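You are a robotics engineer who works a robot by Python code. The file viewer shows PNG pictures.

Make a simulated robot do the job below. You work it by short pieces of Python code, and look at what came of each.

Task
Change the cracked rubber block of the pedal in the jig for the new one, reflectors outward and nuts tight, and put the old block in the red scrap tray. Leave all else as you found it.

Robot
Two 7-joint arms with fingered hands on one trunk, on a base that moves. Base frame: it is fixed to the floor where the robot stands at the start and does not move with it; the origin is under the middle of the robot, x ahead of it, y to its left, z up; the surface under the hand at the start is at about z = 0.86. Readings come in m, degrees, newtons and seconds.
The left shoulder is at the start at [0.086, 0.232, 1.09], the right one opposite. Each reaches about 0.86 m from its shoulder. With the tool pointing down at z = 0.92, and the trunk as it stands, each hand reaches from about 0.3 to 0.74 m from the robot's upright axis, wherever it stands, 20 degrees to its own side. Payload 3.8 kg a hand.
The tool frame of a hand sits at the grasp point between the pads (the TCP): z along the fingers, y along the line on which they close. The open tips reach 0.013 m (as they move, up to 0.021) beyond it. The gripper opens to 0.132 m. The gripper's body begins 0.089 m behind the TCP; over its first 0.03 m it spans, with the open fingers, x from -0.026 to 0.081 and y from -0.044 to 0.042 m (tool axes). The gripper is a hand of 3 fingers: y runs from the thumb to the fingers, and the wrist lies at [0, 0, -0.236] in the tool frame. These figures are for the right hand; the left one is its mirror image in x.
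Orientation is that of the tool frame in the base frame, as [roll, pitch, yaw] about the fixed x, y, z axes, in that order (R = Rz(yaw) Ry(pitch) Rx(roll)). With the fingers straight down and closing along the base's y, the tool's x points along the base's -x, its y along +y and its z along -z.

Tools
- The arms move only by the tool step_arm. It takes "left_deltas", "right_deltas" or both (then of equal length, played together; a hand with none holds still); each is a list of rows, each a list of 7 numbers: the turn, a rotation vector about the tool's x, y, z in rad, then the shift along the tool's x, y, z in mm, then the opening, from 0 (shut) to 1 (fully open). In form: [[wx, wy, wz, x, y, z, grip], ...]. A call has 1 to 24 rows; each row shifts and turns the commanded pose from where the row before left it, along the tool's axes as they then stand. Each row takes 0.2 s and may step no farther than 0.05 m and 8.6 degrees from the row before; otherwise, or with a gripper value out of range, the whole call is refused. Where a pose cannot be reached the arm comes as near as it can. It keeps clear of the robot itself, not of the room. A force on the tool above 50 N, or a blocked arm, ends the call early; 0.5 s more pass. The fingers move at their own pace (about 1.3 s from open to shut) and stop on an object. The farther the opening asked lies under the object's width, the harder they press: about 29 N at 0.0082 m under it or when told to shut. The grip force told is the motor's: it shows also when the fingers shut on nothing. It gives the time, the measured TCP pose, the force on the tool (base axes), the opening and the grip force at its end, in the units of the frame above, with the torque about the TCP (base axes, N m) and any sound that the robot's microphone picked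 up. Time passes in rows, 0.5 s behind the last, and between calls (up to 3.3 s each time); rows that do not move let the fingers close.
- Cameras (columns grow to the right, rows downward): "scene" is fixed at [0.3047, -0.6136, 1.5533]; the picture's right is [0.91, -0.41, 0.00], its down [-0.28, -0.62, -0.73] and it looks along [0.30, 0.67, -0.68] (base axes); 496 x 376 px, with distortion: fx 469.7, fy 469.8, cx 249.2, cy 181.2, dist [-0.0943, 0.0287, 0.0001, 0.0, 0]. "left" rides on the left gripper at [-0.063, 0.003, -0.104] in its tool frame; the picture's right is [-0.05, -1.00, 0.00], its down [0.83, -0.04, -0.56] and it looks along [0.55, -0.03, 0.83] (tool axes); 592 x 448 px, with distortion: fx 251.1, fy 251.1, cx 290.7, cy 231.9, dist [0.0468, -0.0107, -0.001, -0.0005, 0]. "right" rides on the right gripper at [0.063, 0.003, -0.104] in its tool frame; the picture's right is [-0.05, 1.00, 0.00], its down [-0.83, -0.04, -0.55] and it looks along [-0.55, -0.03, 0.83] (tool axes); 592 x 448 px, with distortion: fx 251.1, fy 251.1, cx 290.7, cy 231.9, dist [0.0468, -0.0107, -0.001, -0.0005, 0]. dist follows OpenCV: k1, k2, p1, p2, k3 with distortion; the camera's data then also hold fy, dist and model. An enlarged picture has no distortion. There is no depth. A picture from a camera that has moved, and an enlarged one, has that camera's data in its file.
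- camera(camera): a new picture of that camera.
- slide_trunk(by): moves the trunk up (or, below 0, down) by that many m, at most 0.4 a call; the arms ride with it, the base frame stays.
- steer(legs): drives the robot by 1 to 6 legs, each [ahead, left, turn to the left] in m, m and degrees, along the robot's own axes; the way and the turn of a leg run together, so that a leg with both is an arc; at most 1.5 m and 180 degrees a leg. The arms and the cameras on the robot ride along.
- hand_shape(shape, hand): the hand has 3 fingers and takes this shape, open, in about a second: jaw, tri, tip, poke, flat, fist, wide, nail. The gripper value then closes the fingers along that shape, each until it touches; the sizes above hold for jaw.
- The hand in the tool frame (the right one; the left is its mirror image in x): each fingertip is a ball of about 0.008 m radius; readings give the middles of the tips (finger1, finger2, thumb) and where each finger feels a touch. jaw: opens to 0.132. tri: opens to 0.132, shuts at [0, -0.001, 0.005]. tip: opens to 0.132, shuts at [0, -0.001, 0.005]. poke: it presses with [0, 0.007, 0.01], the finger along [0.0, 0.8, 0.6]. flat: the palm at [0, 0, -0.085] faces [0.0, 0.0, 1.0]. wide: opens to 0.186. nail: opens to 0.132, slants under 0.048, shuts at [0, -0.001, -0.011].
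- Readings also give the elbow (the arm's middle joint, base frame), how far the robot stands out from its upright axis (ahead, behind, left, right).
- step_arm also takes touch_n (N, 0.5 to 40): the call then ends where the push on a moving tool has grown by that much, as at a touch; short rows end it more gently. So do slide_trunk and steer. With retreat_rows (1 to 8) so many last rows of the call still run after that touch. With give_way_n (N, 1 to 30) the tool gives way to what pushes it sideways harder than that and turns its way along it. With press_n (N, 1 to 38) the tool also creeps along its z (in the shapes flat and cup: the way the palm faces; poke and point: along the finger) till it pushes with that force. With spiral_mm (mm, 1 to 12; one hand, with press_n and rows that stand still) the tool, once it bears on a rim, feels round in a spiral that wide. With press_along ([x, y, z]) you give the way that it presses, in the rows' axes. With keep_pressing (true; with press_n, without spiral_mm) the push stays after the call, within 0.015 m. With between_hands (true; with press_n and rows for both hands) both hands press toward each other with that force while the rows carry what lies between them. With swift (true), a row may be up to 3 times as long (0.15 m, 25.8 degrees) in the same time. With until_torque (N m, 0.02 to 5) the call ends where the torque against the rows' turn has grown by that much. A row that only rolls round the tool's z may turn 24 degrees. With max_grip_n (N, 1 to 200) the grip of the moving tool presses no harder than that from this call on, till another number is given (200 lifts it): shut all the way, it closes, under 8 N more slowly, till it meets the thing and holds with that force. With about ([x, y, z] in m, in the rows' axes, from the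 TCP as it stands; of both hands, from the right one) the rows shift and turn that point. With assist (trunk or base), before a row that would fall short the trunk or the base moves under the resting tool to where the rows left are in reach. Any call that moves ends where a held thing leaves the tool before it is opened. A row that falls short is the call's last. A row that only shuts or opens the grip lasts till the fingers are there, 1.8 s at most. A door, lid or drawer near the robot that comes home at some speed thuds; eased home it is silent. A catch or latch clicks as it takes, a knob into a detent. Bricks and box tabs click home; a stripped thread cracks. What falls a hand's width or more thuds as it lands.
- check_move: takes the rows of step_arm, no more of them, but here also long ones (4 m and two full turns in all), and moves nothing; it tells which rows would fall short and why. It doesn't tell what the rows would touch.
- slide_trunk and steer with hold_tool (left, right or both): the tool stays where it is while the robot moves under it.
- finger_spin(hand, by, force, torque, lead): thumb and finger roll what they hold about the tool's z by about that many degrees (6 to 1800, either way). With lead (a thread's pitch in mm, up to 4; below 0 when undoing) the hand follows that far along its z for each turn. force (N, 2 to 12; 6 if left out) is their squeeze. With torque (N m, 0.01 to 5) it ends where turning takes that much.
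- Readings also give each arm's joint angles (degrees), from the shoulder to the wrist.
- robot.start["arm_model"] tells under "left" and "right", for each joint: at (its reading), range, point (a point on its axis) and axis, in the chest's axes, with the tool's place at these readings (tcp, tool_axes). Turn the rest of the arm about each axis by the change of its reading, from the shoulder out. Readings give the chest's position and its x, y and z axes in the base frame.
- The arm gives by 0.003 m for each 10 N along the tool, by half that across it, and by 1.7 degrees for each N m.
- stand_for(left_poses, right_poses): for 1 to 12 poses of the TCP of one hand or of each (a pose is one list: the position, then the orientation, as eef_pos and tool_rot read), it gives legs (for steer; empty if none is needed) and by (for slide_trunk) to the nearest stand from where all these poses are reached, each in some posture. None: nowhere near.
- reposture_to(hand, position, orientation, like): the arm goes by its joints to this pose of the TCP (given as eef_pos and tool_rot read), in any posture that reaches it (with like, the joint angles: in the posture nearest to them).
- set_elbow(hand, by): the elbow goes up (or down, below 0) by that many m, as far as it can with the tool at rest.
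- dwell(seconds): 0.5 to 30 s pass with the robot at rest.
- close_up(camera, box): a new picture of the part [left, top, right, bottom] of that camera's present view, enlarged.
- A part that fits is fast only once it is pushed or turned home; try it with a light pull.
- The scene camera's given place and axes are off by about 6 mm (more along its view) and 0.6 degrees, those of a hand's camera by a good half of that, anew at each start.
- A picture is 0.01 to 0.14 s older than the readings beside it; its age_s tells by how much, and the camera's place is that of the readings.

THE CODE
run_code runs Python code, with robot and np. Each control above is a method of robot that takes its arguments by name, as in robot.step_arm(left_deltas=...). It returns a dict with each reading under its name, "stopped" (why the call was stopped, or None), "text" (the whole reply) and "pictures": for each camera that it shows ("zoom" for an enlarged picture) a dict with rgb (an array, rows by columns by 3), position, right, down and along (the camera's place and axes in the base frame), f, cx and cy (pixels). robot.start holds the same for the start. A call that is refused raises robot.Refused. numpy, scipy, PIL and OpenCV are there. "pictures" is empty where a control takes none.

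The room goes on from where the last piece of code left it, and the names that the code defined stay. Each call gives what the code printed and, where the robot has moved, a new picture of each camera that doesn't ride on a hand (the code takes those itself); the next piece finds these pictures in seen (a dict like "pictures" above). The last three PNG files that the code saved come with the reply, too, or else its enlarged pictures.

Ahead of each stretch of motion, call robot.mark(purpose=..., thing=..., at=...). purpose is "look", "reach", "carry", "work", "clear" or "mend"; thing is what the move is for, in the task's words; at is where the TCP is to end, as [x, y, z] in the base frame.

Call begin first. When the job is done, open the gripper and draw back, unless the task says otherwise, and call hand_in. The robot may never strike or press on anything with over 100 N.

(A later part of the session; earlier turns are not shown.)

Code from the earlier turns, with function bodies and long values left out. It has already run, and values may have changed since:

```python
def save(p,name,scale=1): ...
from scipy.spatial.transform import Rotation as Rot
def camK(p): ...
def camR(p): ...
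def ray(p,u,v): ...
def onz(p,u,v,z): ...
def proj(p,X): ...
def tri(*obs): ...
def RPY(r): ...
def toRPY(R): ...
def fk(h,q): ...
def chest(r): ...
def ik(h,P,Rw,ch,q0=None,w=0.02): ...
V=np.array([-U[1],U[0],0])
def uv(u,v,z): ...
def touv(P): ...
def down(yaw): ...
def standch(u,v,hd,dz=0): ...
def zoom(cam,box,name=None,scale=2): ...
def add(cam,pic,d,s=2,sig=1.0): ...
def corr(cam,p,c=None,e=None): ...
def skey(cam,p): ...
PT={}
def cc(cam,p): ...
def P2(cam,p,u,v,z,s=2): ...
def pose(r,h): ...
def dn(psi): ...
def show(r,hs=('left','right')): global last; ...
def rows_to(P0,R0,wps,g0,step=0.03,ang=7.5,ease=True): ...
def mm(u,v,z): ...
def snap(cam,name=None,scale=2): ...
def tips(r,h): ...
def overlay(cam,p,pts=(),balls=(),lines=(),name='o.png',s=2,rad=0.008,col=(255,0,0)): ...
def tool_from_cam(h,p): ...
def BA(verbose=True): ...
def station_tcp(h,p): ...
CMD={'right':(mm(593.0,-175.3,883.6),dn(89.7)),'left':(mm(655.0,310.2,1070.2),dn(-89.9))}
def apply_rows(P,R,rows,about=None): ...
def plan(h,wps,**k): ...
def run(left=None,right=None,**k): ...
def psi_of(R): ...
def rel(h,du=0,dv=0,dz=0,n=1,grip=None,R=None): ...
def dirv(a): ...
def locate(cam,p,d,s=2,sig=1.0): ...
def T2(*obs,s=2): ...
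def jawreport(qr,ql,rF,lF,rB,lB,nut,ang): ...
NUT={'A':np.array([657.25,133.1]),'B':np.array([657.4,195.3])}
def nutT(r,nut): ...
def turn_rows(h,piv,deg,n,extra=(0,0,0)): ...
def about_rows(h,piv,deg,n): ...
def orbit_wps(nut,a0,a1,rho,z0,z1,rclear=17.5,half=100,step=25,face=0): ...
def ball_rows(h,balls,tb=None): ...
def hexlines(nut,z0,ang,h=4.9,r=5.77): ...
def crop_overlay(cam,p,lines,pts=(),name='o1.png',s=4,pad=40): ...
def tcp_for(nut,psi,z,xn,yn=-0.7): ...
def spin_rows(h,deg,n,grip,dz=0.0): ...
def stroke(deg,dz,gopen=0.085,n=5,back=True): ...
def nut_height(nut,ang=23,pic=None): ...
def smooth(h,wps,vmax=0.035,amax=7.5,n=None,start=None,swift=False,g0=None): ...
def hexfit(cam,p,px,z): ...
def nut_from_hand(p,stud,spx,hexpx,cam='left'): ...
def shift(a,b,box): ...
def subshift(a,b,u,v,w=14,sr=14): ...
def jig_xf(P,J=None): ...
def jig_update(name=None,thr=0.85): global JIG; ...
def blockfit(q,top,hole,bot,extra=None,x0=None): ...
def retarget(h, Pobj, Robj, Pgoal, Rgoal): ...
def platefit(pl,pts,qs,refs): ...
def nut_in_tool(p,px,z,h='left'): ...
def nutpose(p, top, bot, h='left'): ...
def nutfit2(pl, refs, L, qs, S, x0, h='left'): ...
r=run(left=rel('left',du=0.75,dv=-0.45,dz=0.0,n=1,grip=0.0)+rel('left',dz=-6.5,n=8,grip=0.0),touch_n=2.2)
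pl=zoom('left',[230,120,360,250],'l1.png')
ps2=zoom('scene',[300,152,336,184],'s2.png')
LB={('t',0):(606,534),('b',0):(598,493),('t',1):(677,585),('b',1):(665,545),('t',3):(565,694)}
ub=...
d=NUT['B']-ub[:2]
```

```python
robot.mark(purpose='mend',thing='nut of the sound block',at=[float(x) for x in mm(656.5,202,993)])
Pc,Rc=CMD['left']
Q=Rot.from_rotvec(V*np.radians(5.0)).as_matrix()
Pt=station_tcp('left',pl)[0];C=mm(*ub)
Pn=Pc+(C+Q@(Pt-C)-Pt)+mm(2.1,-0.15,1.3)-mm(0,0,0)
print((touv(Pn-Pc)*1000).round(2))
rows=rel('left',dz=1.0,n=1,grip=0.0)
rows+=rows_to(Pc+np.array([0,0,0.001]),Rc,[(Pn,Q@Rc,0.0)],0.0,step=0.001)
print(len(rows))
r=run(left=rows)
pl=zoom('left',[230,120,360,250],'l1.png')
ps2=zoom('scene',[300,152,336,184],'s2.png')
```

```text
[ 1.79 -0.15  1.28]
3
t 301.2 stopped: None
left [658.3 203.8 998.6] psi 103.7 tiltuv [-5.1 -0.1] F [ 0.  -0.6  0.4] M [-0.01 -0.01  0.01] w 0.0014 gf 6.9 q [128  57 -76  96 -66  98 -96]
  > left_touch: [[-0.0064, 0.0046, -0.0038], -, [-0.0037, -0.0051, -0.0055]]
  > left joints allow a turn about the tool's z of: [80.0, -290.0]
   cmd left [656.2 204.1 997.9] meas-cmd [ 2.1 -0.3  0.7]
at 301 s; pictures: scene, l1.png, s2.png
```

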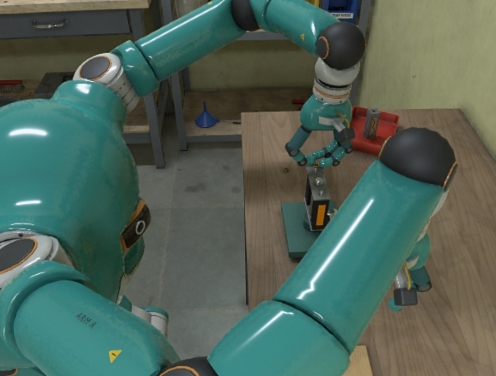

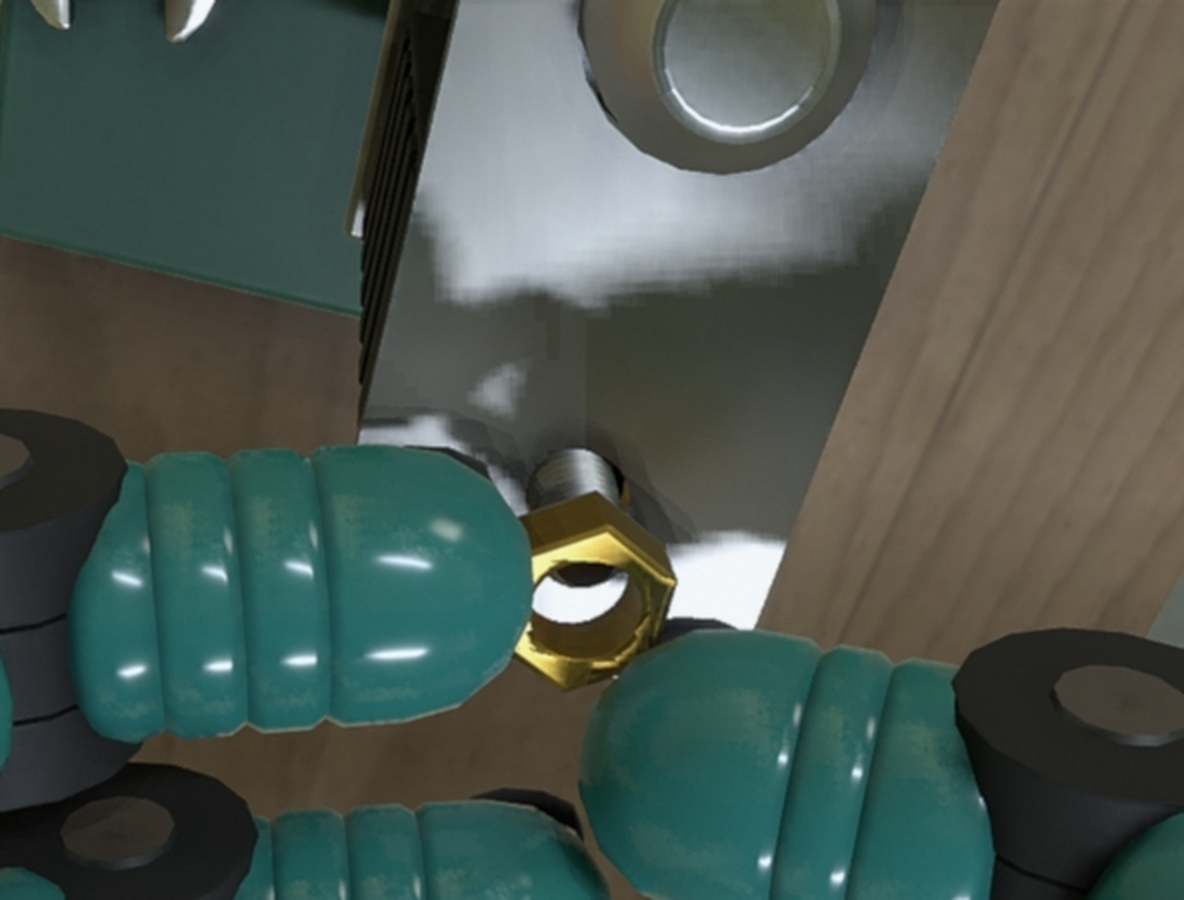

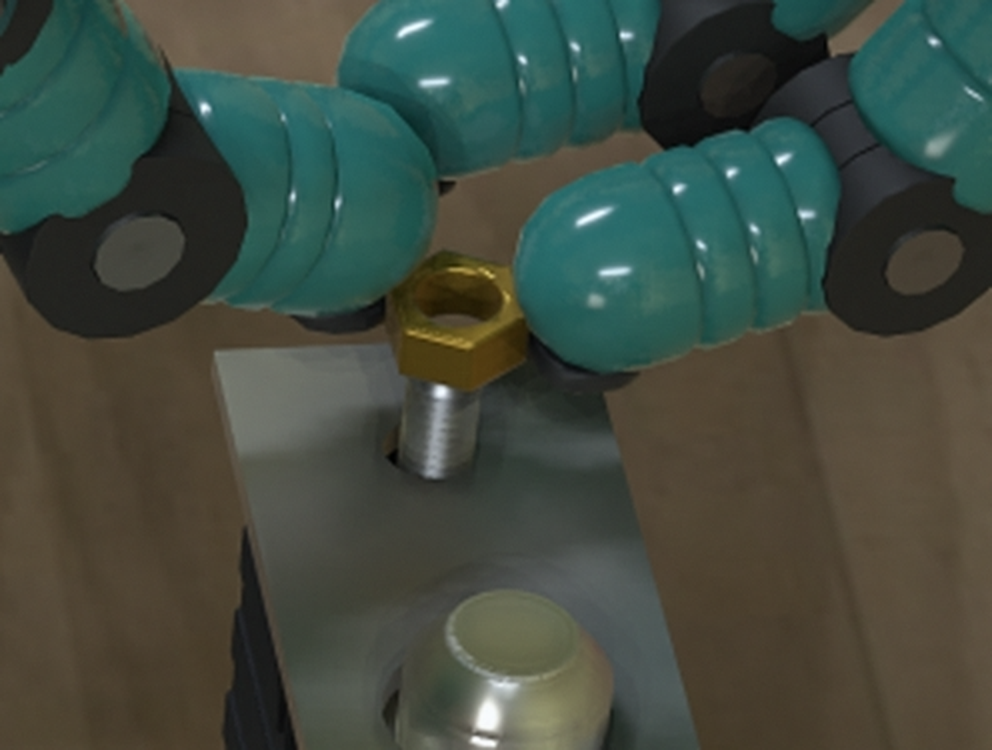

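```python
LB={('t',0):(606,531),('b',0):(598,491),('t',1):(677,582),('b',1):(666,544),('t',3):(565,692)}
SB={('t',0):(470,348),('b',0):(470,392),('t',1):(398,335),('b',1):(400,375),('t',2):(392,284),('t',3):(446,251),'h':(460,295)}
x,ub=nutfit2(pl,{'dome':(748,47),'sB':(582,558)},LB,cc('scene',ps2),SB,[658,195,1002,0,0,273])
d=NUT['B']-ub[:2];print(d)
REF=(pl,ps2,dict(SB),np.array((748,47)),np.array((582,558)))
def track_nut(name=True):
    global pl,ps2
    pl=zoom('left',[230,120,360,250],'l1.png' if name else None);ps2=zoom('scene',[300,152,336,184],'s2.png' if name else None)
    ds,m1=subshift(REF[1],ps2,450,345);dd,m2=subshift(REF[0],pl,745,125);dn_,m3=subshift(REF[0],pl,620,545)
    print('shifts',np.round(ds,1),round(m1,2),np.round(dd,1),round(m2,2),np.round(dn_,1),round(m3,2))
    return ds,dd,dn_
```

```text
nut centre [ 658.83  195.78 1003.78] rot about u,v [ 0.1 -3.5] ang 273.0 underside [ 658.98  195.79 1001.33] res 1.9 [-1.2  0.  -0. ]
[-0.8515 -0.4415]
at 301 s; pictures: none, as the robot has not moved
```

```python
robot.mark(purpose='carry',thing='nut of the sound block',at=[float(x) for x in mm(656.5,202,993)])
r=run(left=rel('left',du=-0.65,dv=-0.4,dz=-1.3,n=2,grip=0.0)+rel('left',n=1,grip=0.0))
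def refit():
    ds,dd,dn_=track_nut()
    x,ub=nutfit2(pl,{'dome':REF[3]+dd},{k:np.array(v)+dn_ for k,v in LB.items()},cc('scene',ps2),{k:np.array(v)+ds for k,v in REF[2].items()},[658,195,1002,0,0,273])
    return x,ub
x,ub=refit();print(NUT['B']-ub[:2])
```

```text
t 302.1 stopped: None
left [658.  204.7 999.2] psi 103.7 tiltuv [-5.  -0.1] F [-0.  -0.8  0.6] M [-0.   -0.04 -0.04] w 0.0014 gf 7.3 q [128  57 -76  97 -66  98 -96]
  > left_touch: [[-0.006, 0.0058, -0.0043], -, [-0.0039, -0.005, -0.0047]]
  > left joints allow a turn about the tool's z of: [80.0, -290.0]
   cmd left [655.6 203.7 996.6] meas-cmd [2.4 0.9 2.6]
shifts [-13.5  -0.2] 0.99 [-14.4 -12.6] 0.98 [-0.1  0.1] 0.99
nut centre [ 657.89  196.31 1003.38] rot about u,v [ 0.2 -3.4] ang 273.1 underside [ 658.03  196.32 1000.94] res 1.8 [-0.9 -0.4 -0.3]
[ 0.0963 -0.9786]
at 302 s; pictures: scene, l1.png, s2.png
```

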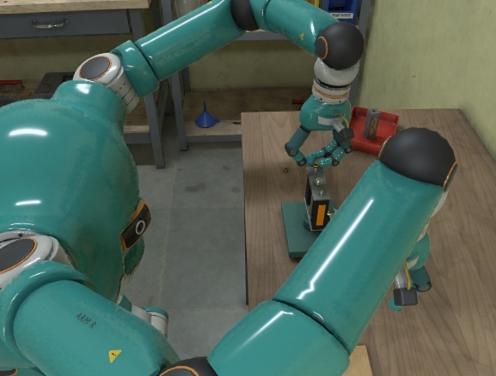

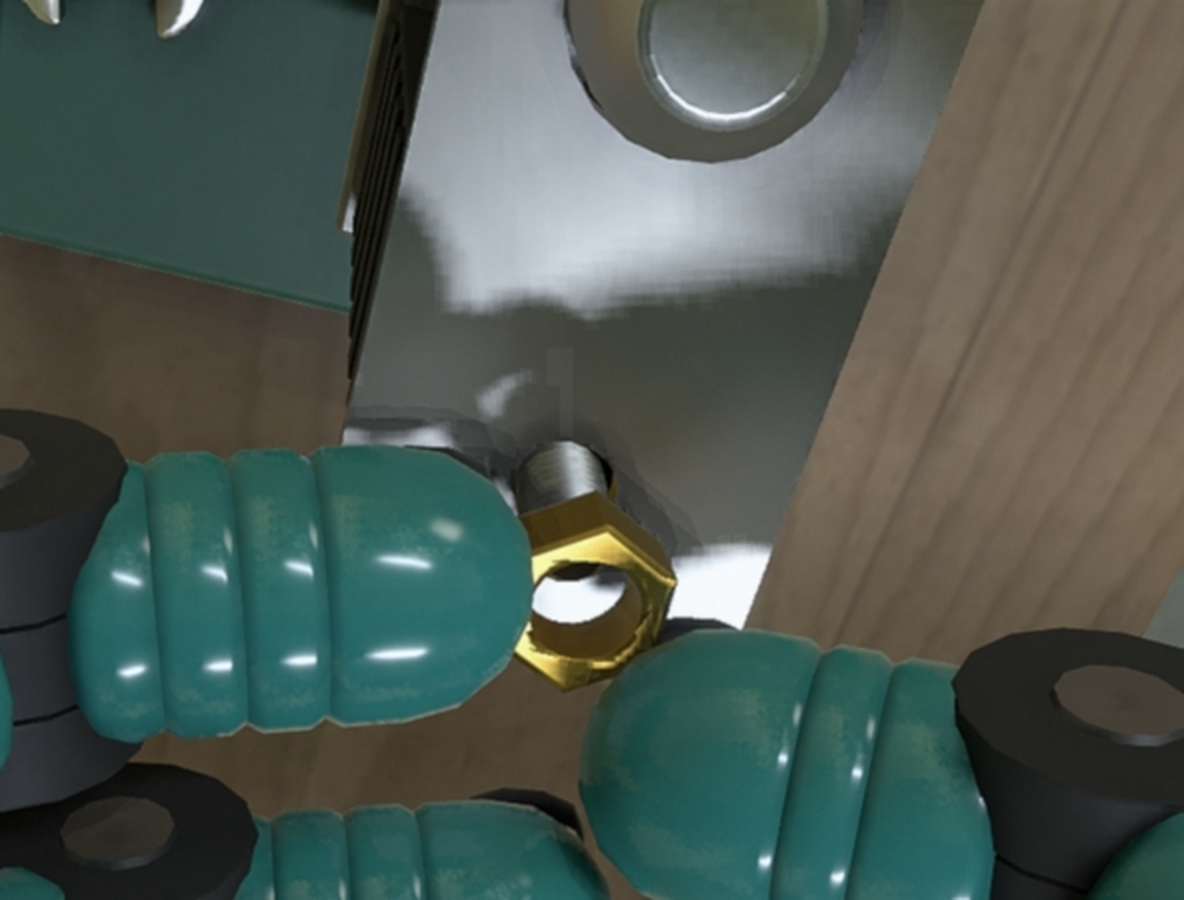

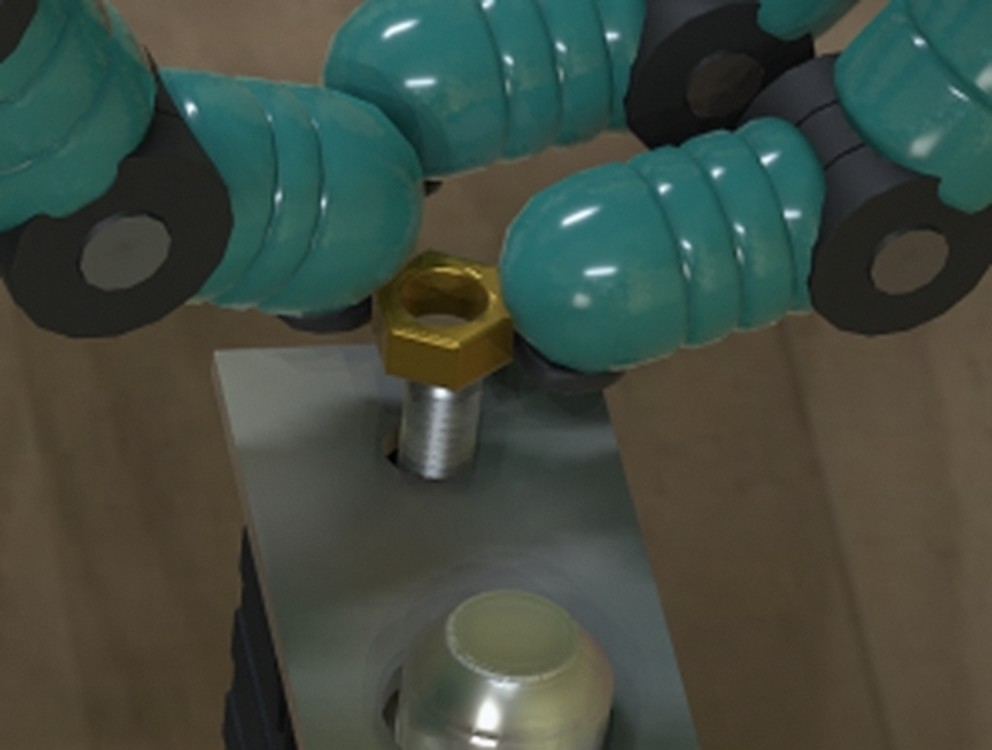

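```python
r=run(left=rel('left',du=0.2,dv=-1.0,dz=-0.4,n=1,grip=0.0)+rel('left',dz=-1.2,n=2,grip=0.0)+rel('left',n=2,grip=0.0))
x,ub=refit();print(NUT['B']-ub[:2])
```

```text
t 303.2 stopped: None
left [659.7 202.6 995.9] psi 103.8 tiltuv [-4.9 -0.2] F [-0.5  1.3  1.4] M [-0.04  0.04  0.  ] w 0.0008 gf 6.6 q [128  57 -76  96 -67  98 -96]
  > left_mean force: [0.1, 0.92, 2.04]
  > left_touch: [[-0.0082, 0.0054, -0.0039], -, [-0.0052, -0.0051, -0.004]]
  > right_mean force: [0.09, -0.21, 0.31]
  > left joints allow a turn about the tool's z of: [80.0, -290.0]
   cmd left [655.8 202.7 995. ] meas-cmd [ 3.9 -0.2  0.9]
shifts [-16  28] 0.64 [ 4 28] 0.84 [-6.9 -4.4] 0.97
nut centre [658.23 196.94 999.83] rot about u,v [ 0.9 -3.5] ang 273.1 underside [658.38 196.98 997.38] res 3.4 [-1.4  0.2  1.9]
[-0.2547 -1.633 ]
at 303 s; pictures: scene, l1.png, s2.png
```

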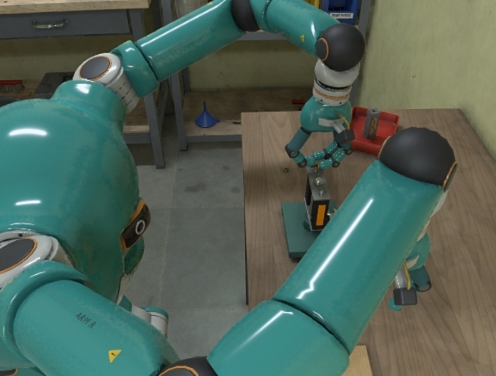

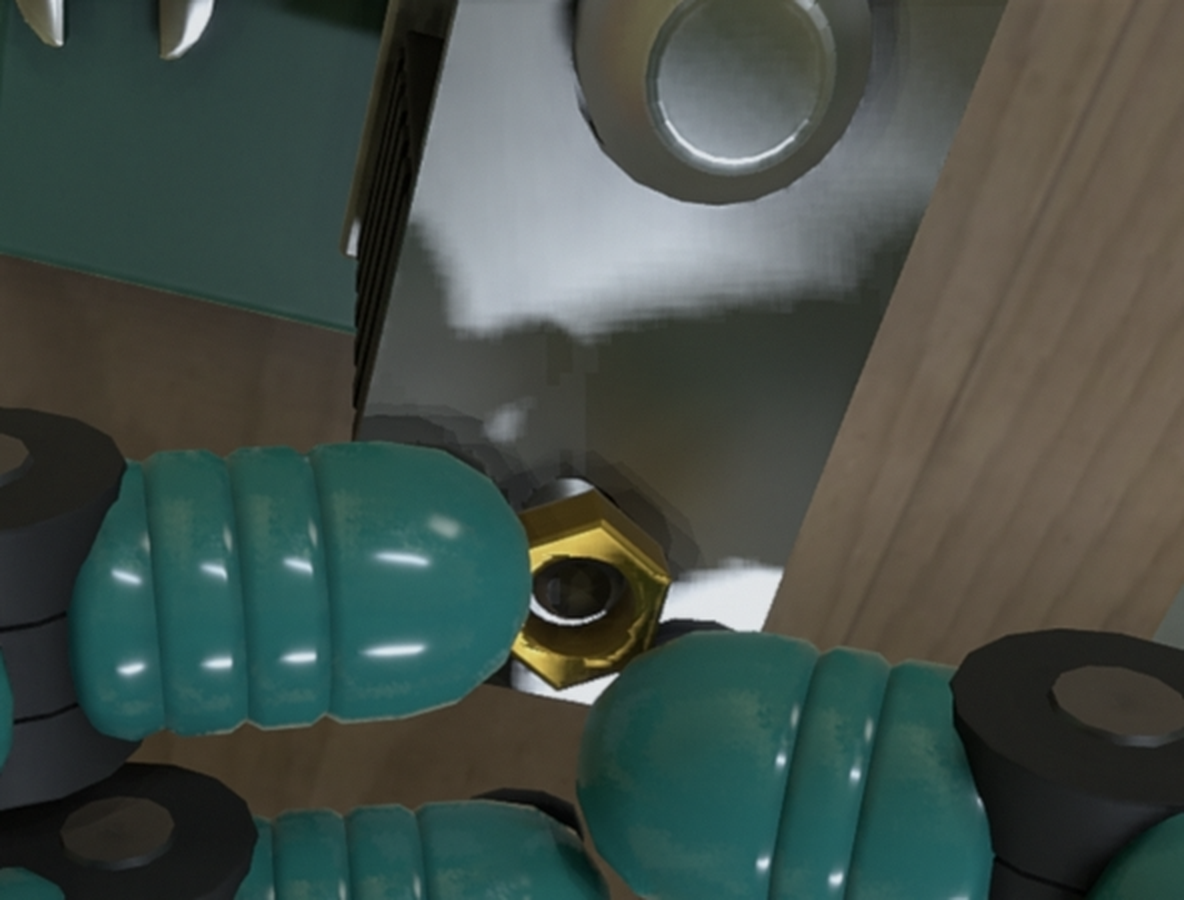

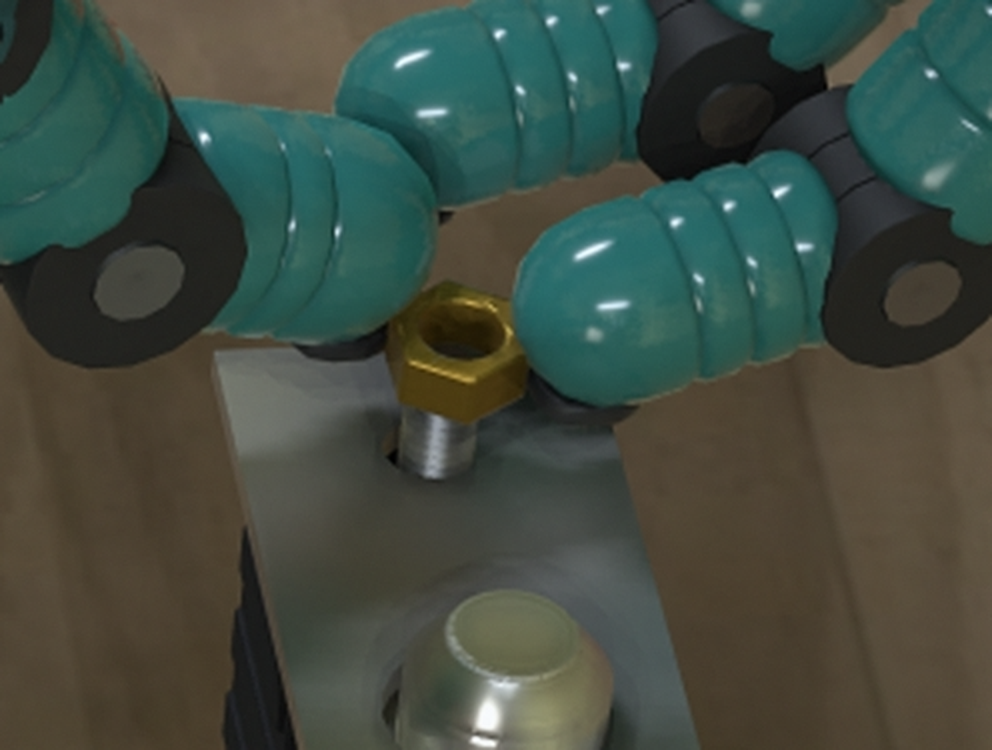

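```python
LB={('t',0):(601,519),('b',0):(592,487),('t',1):(670,578),('b',1):(662,545),('t',3):(556,689)}
SB={('t',0):(472,381),('b',0):(469,424),('t',1):(398,362),('b',1):(399,401),('t',2):(391,312),('t',3):(447,282),'h':(462,327)}
x,ub=nutfit2(pl,{'dome':(742,75),'sB':(573,588)},LB,cc('scene',ps2),SB,[658,195,1002,0,0,273])
print(NUT['B']-ub[:2])
```

```text
nut centre [ 658.85  194.63 1001.65] rot about u,v [ 2.5 -0.6] ang 272.5 underside [658.88 194.74 999.2 ] res 1.9 [-2.   0.3 -0.3]
[-0.7502  0.6024]
at 303 s; pictures: none, as the robot has not moved
```

```python
r=run(left=rel('left',du=-0.6,dv=0.5,dz=-0.3,n=2,grip=0.0)+rel('left',dz=-0.8,n=2,grip=0.0)+rel('left',n=2,grip=0.0))
pl=zoom('left',[230,120,360,250],'l1.png');ps2=zoom('scene',[300,152,336,184],'s2.png')
```

```text
t 304.5 stopped: None
left [658.1 203.5 996. ] psi 103.9 tiltuv [-5. -0.] F [0.1 2.7 0.6] M [-0.01 -0.02  0.02] w 0.0008 gf 7.1 q [128  57 -76  97 -67  97 -96]
  > left_mean force: [0.82, 1.49, 0.13]
  > left_touch: [[-0.0077, 0.0053, -0.0034], -, [-0.0048, -0.005, -0.0036]]
  > right_mean force: [-0.17, 0.34, 0.27]
  > left joints allow a turn about the tool's z of: [80.0, -290.0]
   cmd left [655.2 203.2 993.9] meas-cmd [2.9 0.3 2.1]
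at 305 s; pictures: scene, l1.png, s2.png
```

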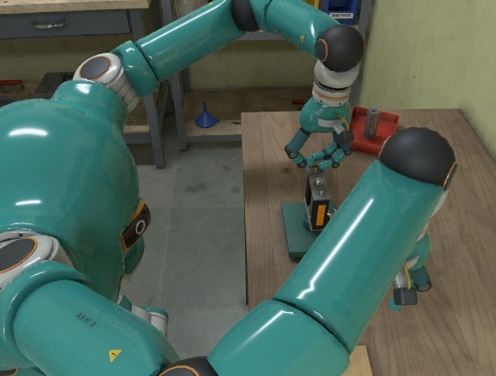

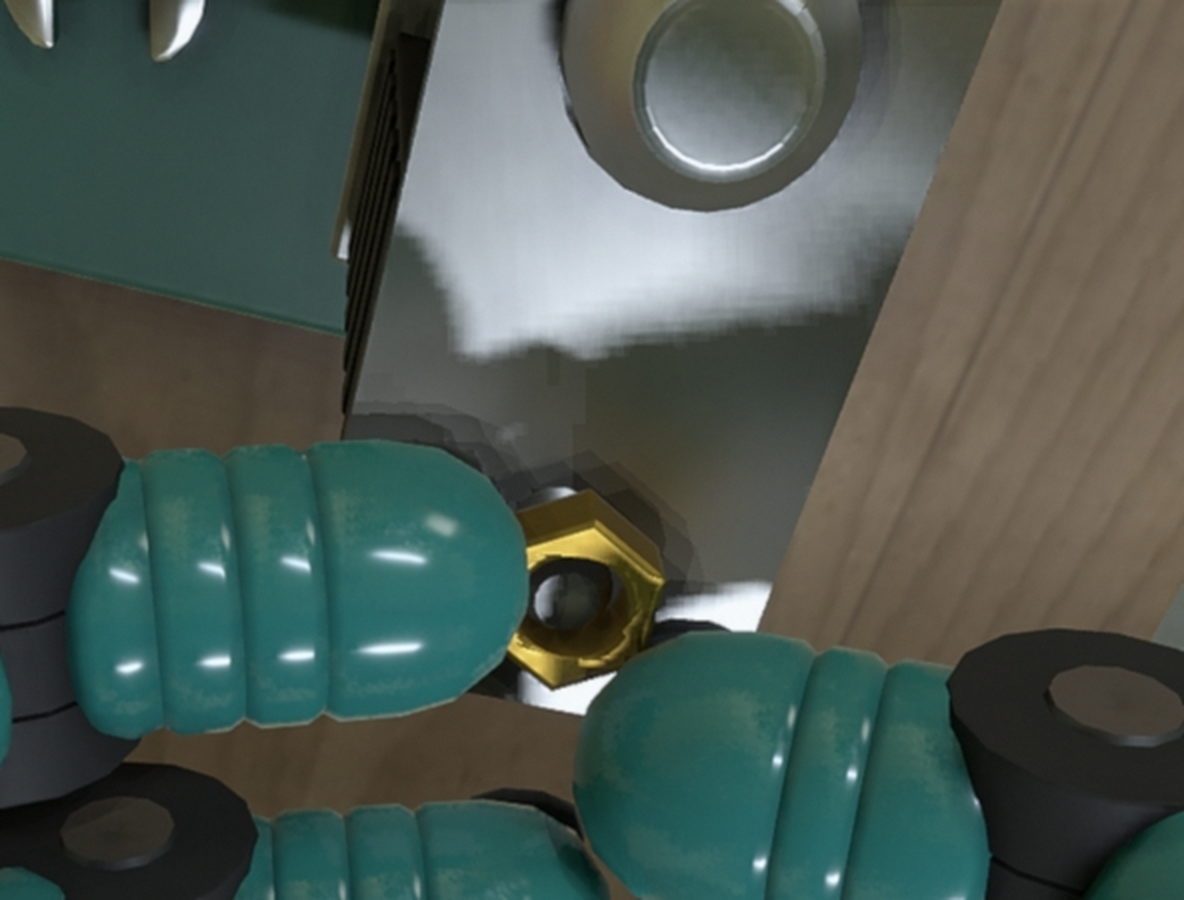

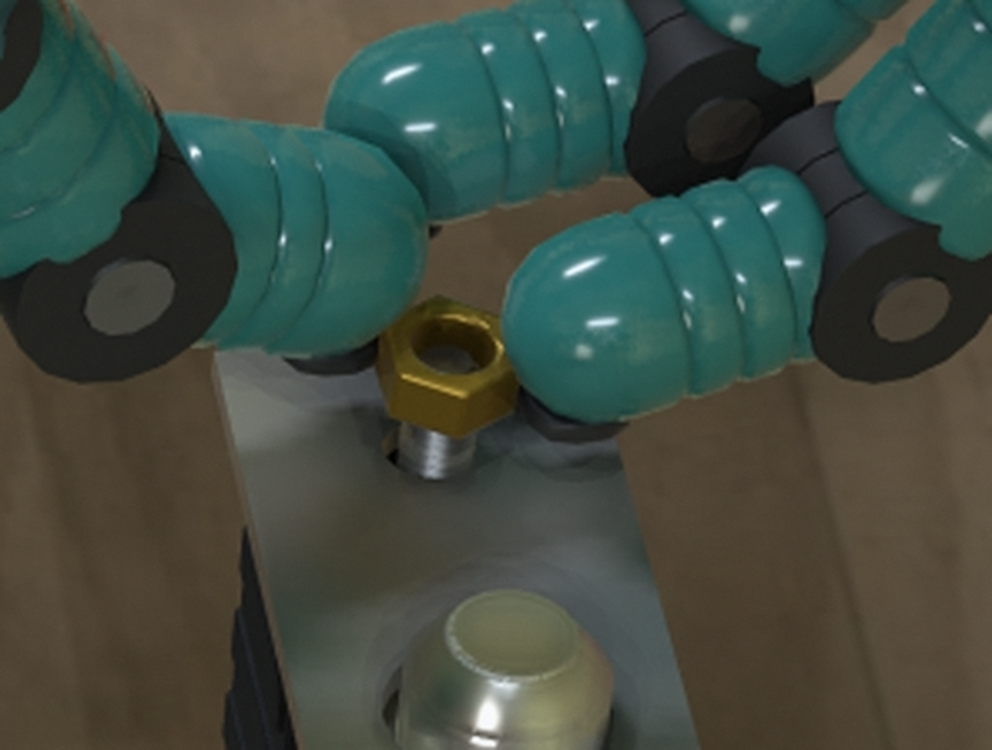

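```python
r=run(left=rel('left',du=0.1,dv=0.25,dz=-2.6,n=3,grip=0.0)+rel('left',n=2,grip=0.0))
pl=zoom('left',[230,120,360,250],'l1.png');ps2=zoom('scene',[300,152,336,184],'s2.png')
r=run(left=rel('left',n=2,grip=0.085))
pl2=zoom('left',[230,120,360,250],'l2.png');ps3=zoom('scene',[300,152,336,184],'s3.png')
```

```text
t 305.6 stopped: None
left [656.  203.1 992.8] psi 103.9 tiltuv [-5.1 -0. ] F [1.6 2.9 1.5] M [ 0.01  0.   -0.02] w 0.0007 gf 7.2 q [128  57 -76  97 -67  97 -96]
  > left_mean force: [1.72, 1.38, 0.53]
  > left_touch: [[-0.0066, 0.0048, -0.0036], -, [-0.005, -0.0041, -0.0035]]
  > right_mean force: [-0.18, 0.09, -0.5]
  > left joints allow a turn about the tool's z of: [80.0, -290.0]
   cmd left [655.3 203.5 991.3] meas-cmd [ 0.7 -0.4  1.5]
t 306.8 stopped: None
left [655.8 202.6 993. ] psi 103.8 tiltuv [-5.  -0.1] F [-0.1 -0.1 -0.6] M [ 0.03 -0.01 -0.03] w 0.0104 gf 0.0 q [128  57 -76  97 -67  97 -96]
  > left_mean force: [0.83, 0.65, 0.21]
  > right_mean force: [-0.18, 0.16, -0.07]
  > left joints allow a turn about the tool's z of: [80.0, -290.0]
   cmd left [655.3 203.5 991.3] meas-cmd [ 0.5 -0.9  1.7]
at 307 s; pictures: scene, s2.png, l2.png, s3.png
```

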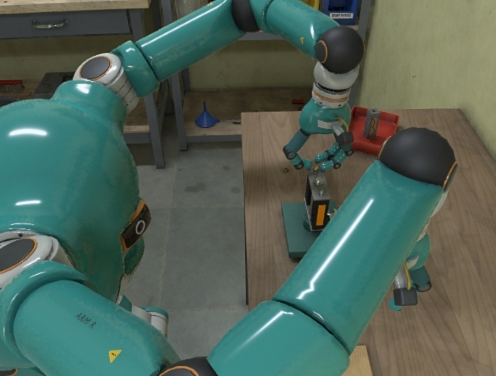

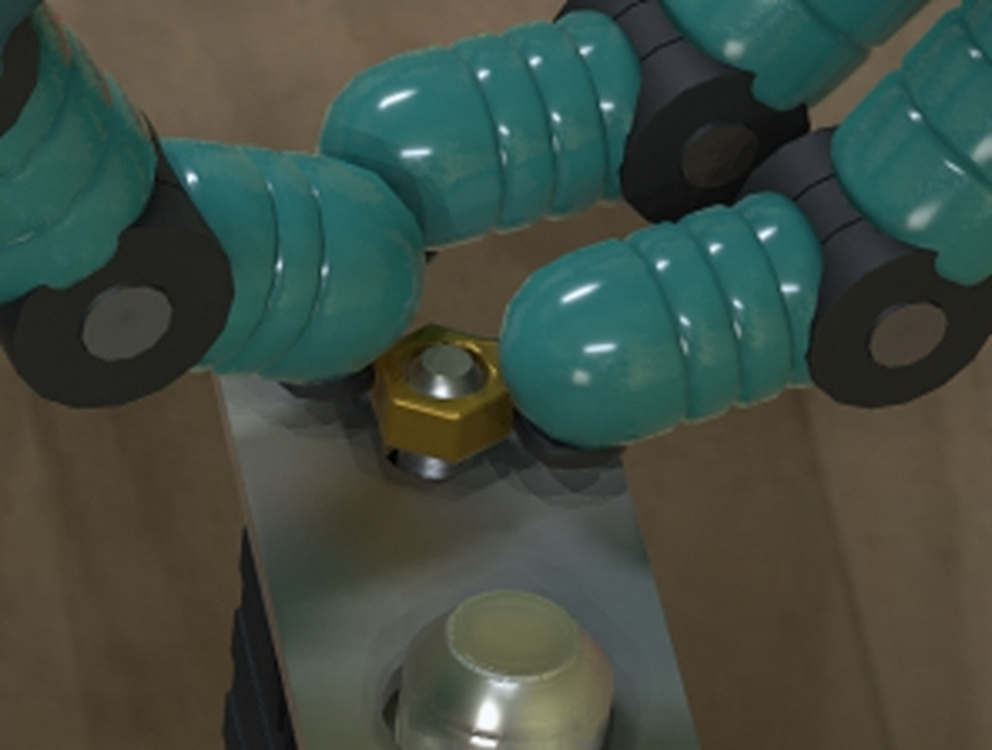

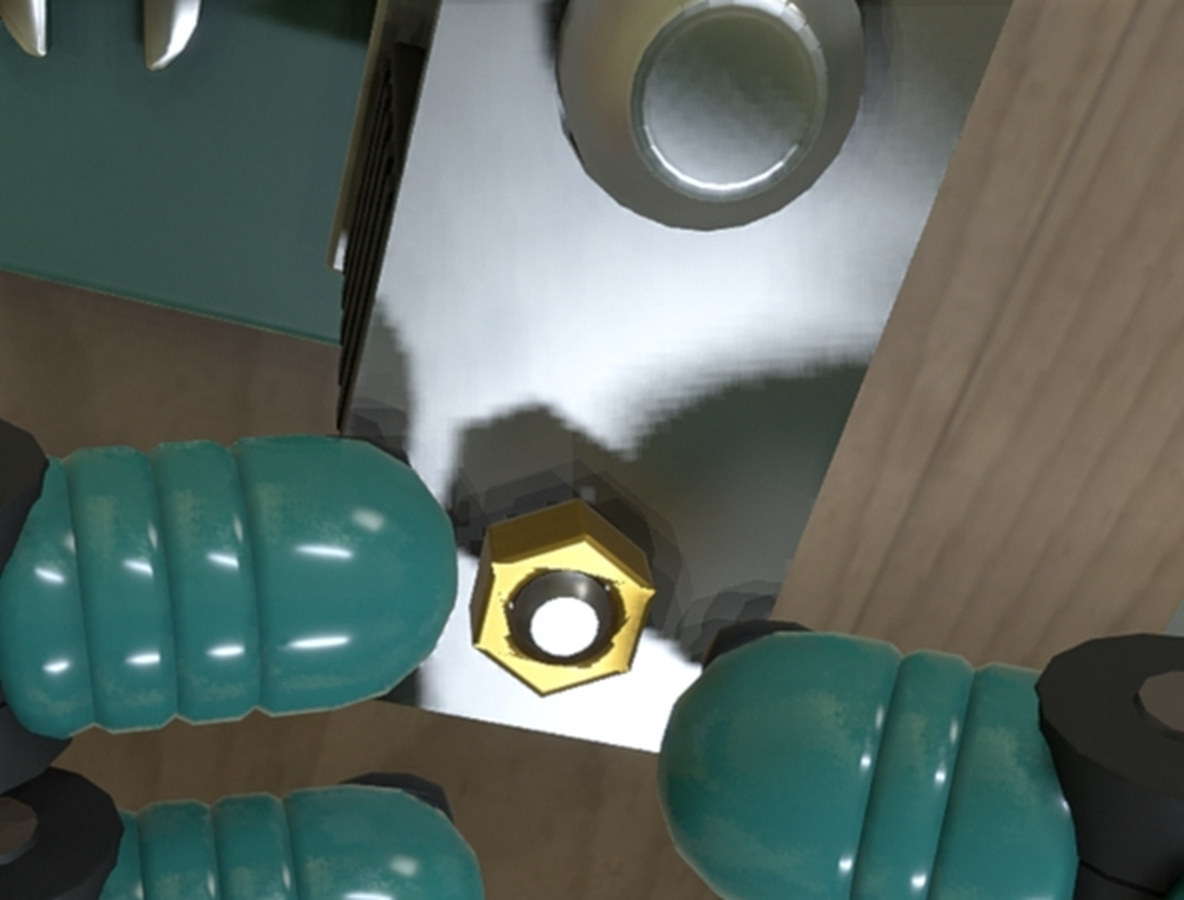

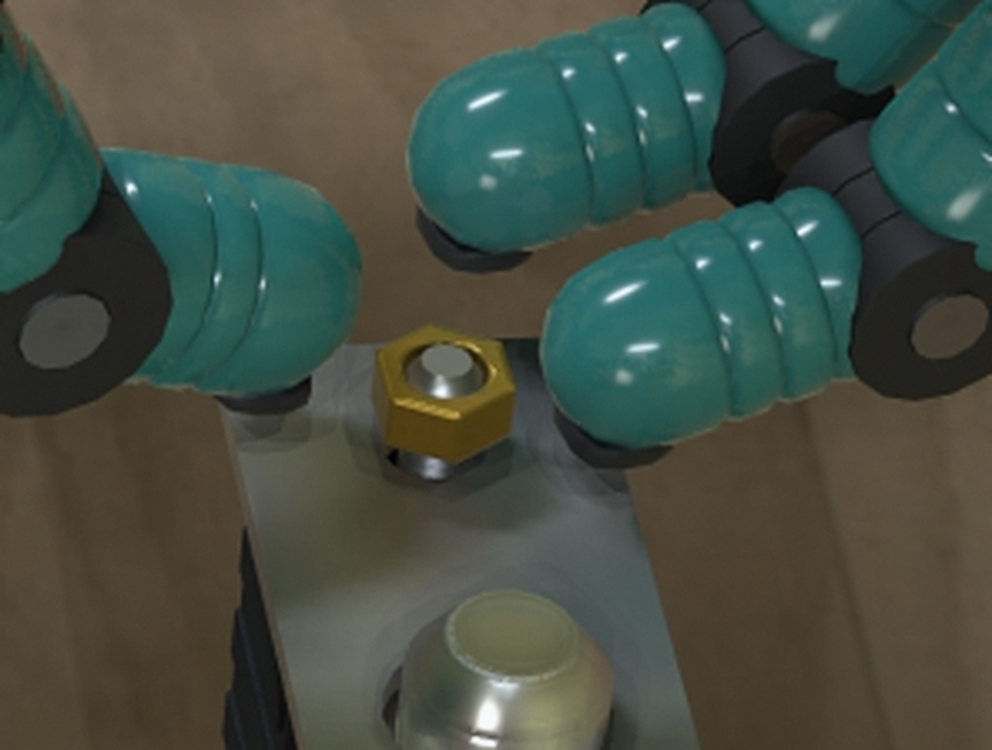

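```python
jig_update()
q=locate('left',pl2,{'sB':(564,626),'dome':(729,96)})
hz,ang=nut_from_hand(pl2,'sB',(564,626),[(585,535),(655,592),(630,670),(543,695),(476,646),(493,564)])
P,R=station_tcp('left',pl2);print('true tcp',(touv(P)*1000).round(2),psi_of(R),'nut in tool',(R.T@(mm(*NUT['B'],997)-P)*1000).round(2))
print(nut_height(NUT['B'],ang))
```

```text
jig hidden 1
  locate left 1.03 [-1.19  0.11 -0.97]
  locate left 0.26 [-1.13 -0.46 -0.25]
nut underside above plate 3.68 angle 33.7 res 2.8
true tcp [655.53 201.22 993.02] 103.91634586619273 nut in tool [-6.25  0.74 -4.18]
(3.9, {'position': array([ 0.3047, -0.6136,  1.5533]), 'right': array([ 0.9102, -0.4141,  0.    ]), 'down': array([-0.2808, -0.6173, -0.7349]), 'along': array([ 0.3043,  0.6689, -0.6782]), 'f': 3901.3, 'cx': -321.3, 'cy': 259.8, 'age_s': 0.109, 'rgb': array([[[28, 30, 27],
        [28, 30, 28],
        [28, 30, 30],
        ...,
        [38, 63, 63],
        [38, 63, 63],
        [38, 62, 62]],

       [[30, 33, 31],
        [30, 33, 31],
        [31, 33, 33],
        ...,
        [38, 63, 63],
        [36, 61, 61],
        [37, 61, 62]],

       [[35, 38, 37],
        [35, 38, 37],
        [37, 39, 40],
        ...,
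        [36, 60, 60],
        [36, 61, 61],
        [35, 60, 60]],

       ...,

       [[87, 76, 58],
        [87, 76, 58],
        [87, 76, 59],
        ...,
        [93, 81, 64],
        [93, 82, 63],
        [91, 80, 61]],

       [[87, 75, 57],
        [86, 75, 58],
        [87, 75, 58],
        ...,
        [92, 80, 62],
        [92, 80, 62],
        [91, 80, 61]],

       [[87, 75, 59],
        [87, 75, 59],
        [87, 76, 60],
        ...,
        [93, 81, 64],
        [91, 80, 62],
        [91, 79, 60]]], shape=(375, 496, 3), dtype=uint8)})
at 307 s; pictures: 445_zoom.png, 446_zoom.png
```

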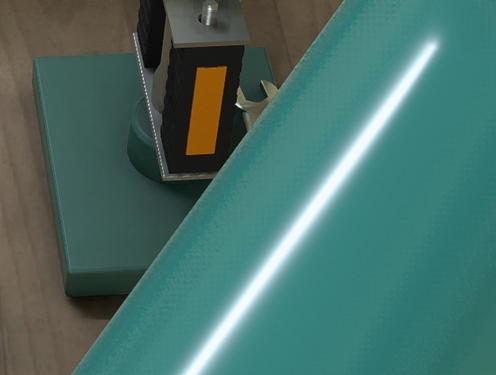

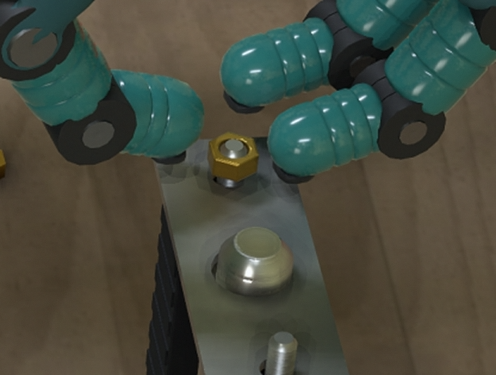

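```python
CMD['left']=(mm(655.5,201.6,992.8),CMD['left'][1])
B=NUT['B'];AN=[-0.0062,0.0,0]
robot.mark(purpose='work',thing='nut of the sound block',at=[float(x) for x in tcp_for(B,43,993,-6.2,0)])
wps=[]
for ps_,tl in ((124,0.5),(144,0.1),(163,0.0)):
    t=touv(tcp_for(B,ps_,993.4,-6.2,0))*1000
    wps.append((t[0]+0.4,t[1],t[2],ps_,0.085,Rot.from_rotvec(V*np.radians(5.0*tl)).as_matrix()@dn(ps_)))
rows=smooth('left',wps,amax=8.4);print(len(rows))
r=run(left=rows)
pl=zoom('left',[230,150,360,280],'l1.png')
```

```text
10
t 309.1 stopped: None
left [654.3 198.2 993. ] psi 163.2 tiltuv [-0.1  0. ] F [-0.7 -0.1 -0.5] M [-0.02  0.    0.01] w 0.0111 gf 0.0 q [132  58 -82 102 -68  91 -34]
  > left joints allow a turn about the tool's z of: [140.0, -230.0]
   cmd left [652.6 197.2 993.4] meas-cmd [ 1.7  1.1 -0.4]
at 309 s; pictures: scene, l1.png
```

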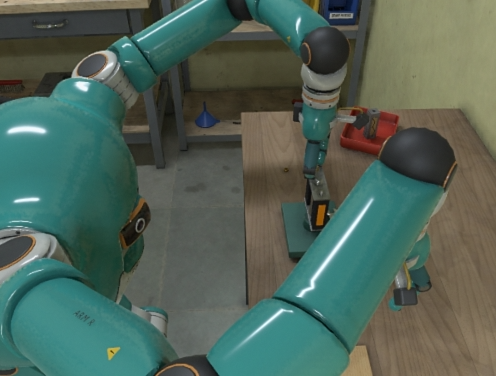

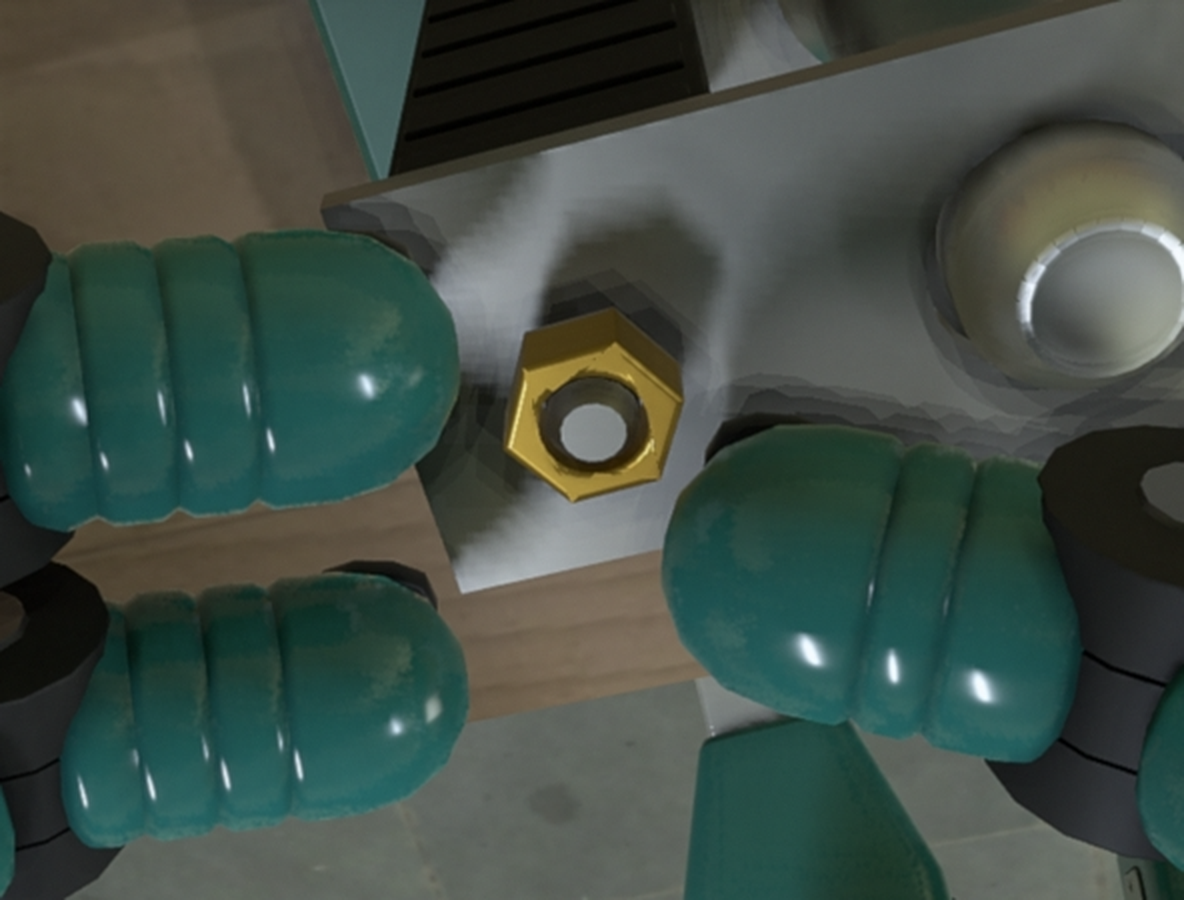

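```python
def stud_in_tool(p,name,px,extra={}):
    locate('left',p,{name:px,**extra});P,R=station_tcp('left',p)
    t=R.T@(PT[name]-P)*1000;print('true tcp',(touv(P)*1000).round(2),round(psi_of(R),1),'stud top in tool',t.round(2));return t
t=stud_in_tool(pl,'sB',(594,433),{'dome':(1110,299)})
```

```text
locate left 1.93 [-0.51  0.61 -0.77]
true tcp [653.09 198.24 992.58] 163.4 stud top in tool [-5.72 -1.3  -7.47]
at 309 s; pictures: none, as the robot has not moved
```

```python
r=run(left=[[0,0,0,0.3,-1.0,-0.3,0.085],[0]*6+[0.0]]+spin_rows('left',-119,14,0.0,-0.5)+[[0]*6+[0.0]]*2,about=AN,max_grip_n=7)
print([l for l in r['text'].split('\n') if l.startswith('left_finger')])
pl=zoom('left',[230,150,360,280],'l1.png');ps2=zoom('scene',[300,152,336,184],'s2.png')
```

```text
t 313.4 stopped: None
left [663.2 201.  994.6] psi 43.9 tiltuv [-0.  0.] F [ 3.2 -0.5  3.1] M [-0.02  0.    0.04] w 0.0017 gf 6.8 q [ 121   56  -69  100  -75   99 -152]
  > left_mean force: [0.98, -0.63, 3.64]
  > left_touch: [[-0.0068, 0.0065, -0.0035], -, [-0.0052, -0.0036, -0.0033]]
  > right_mean force: [0.18, -0.06, 0.16]
  > left joints allow a turn about the tool's z of: [20.0, -350.0]
   cmd left [662.4 198.8 993.2] meas-cmd [0.8 2.2 1.4]
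['left_finger_force: 6.8', 'left_fingertips: [[-0.0125, 0.0112, -0.0097], [0.0119, 0.0052, -0.0128], [0.0009, -0.0092, -0.0114]]']
at 313 s; pictures: scene, l1.png, s2.png
```

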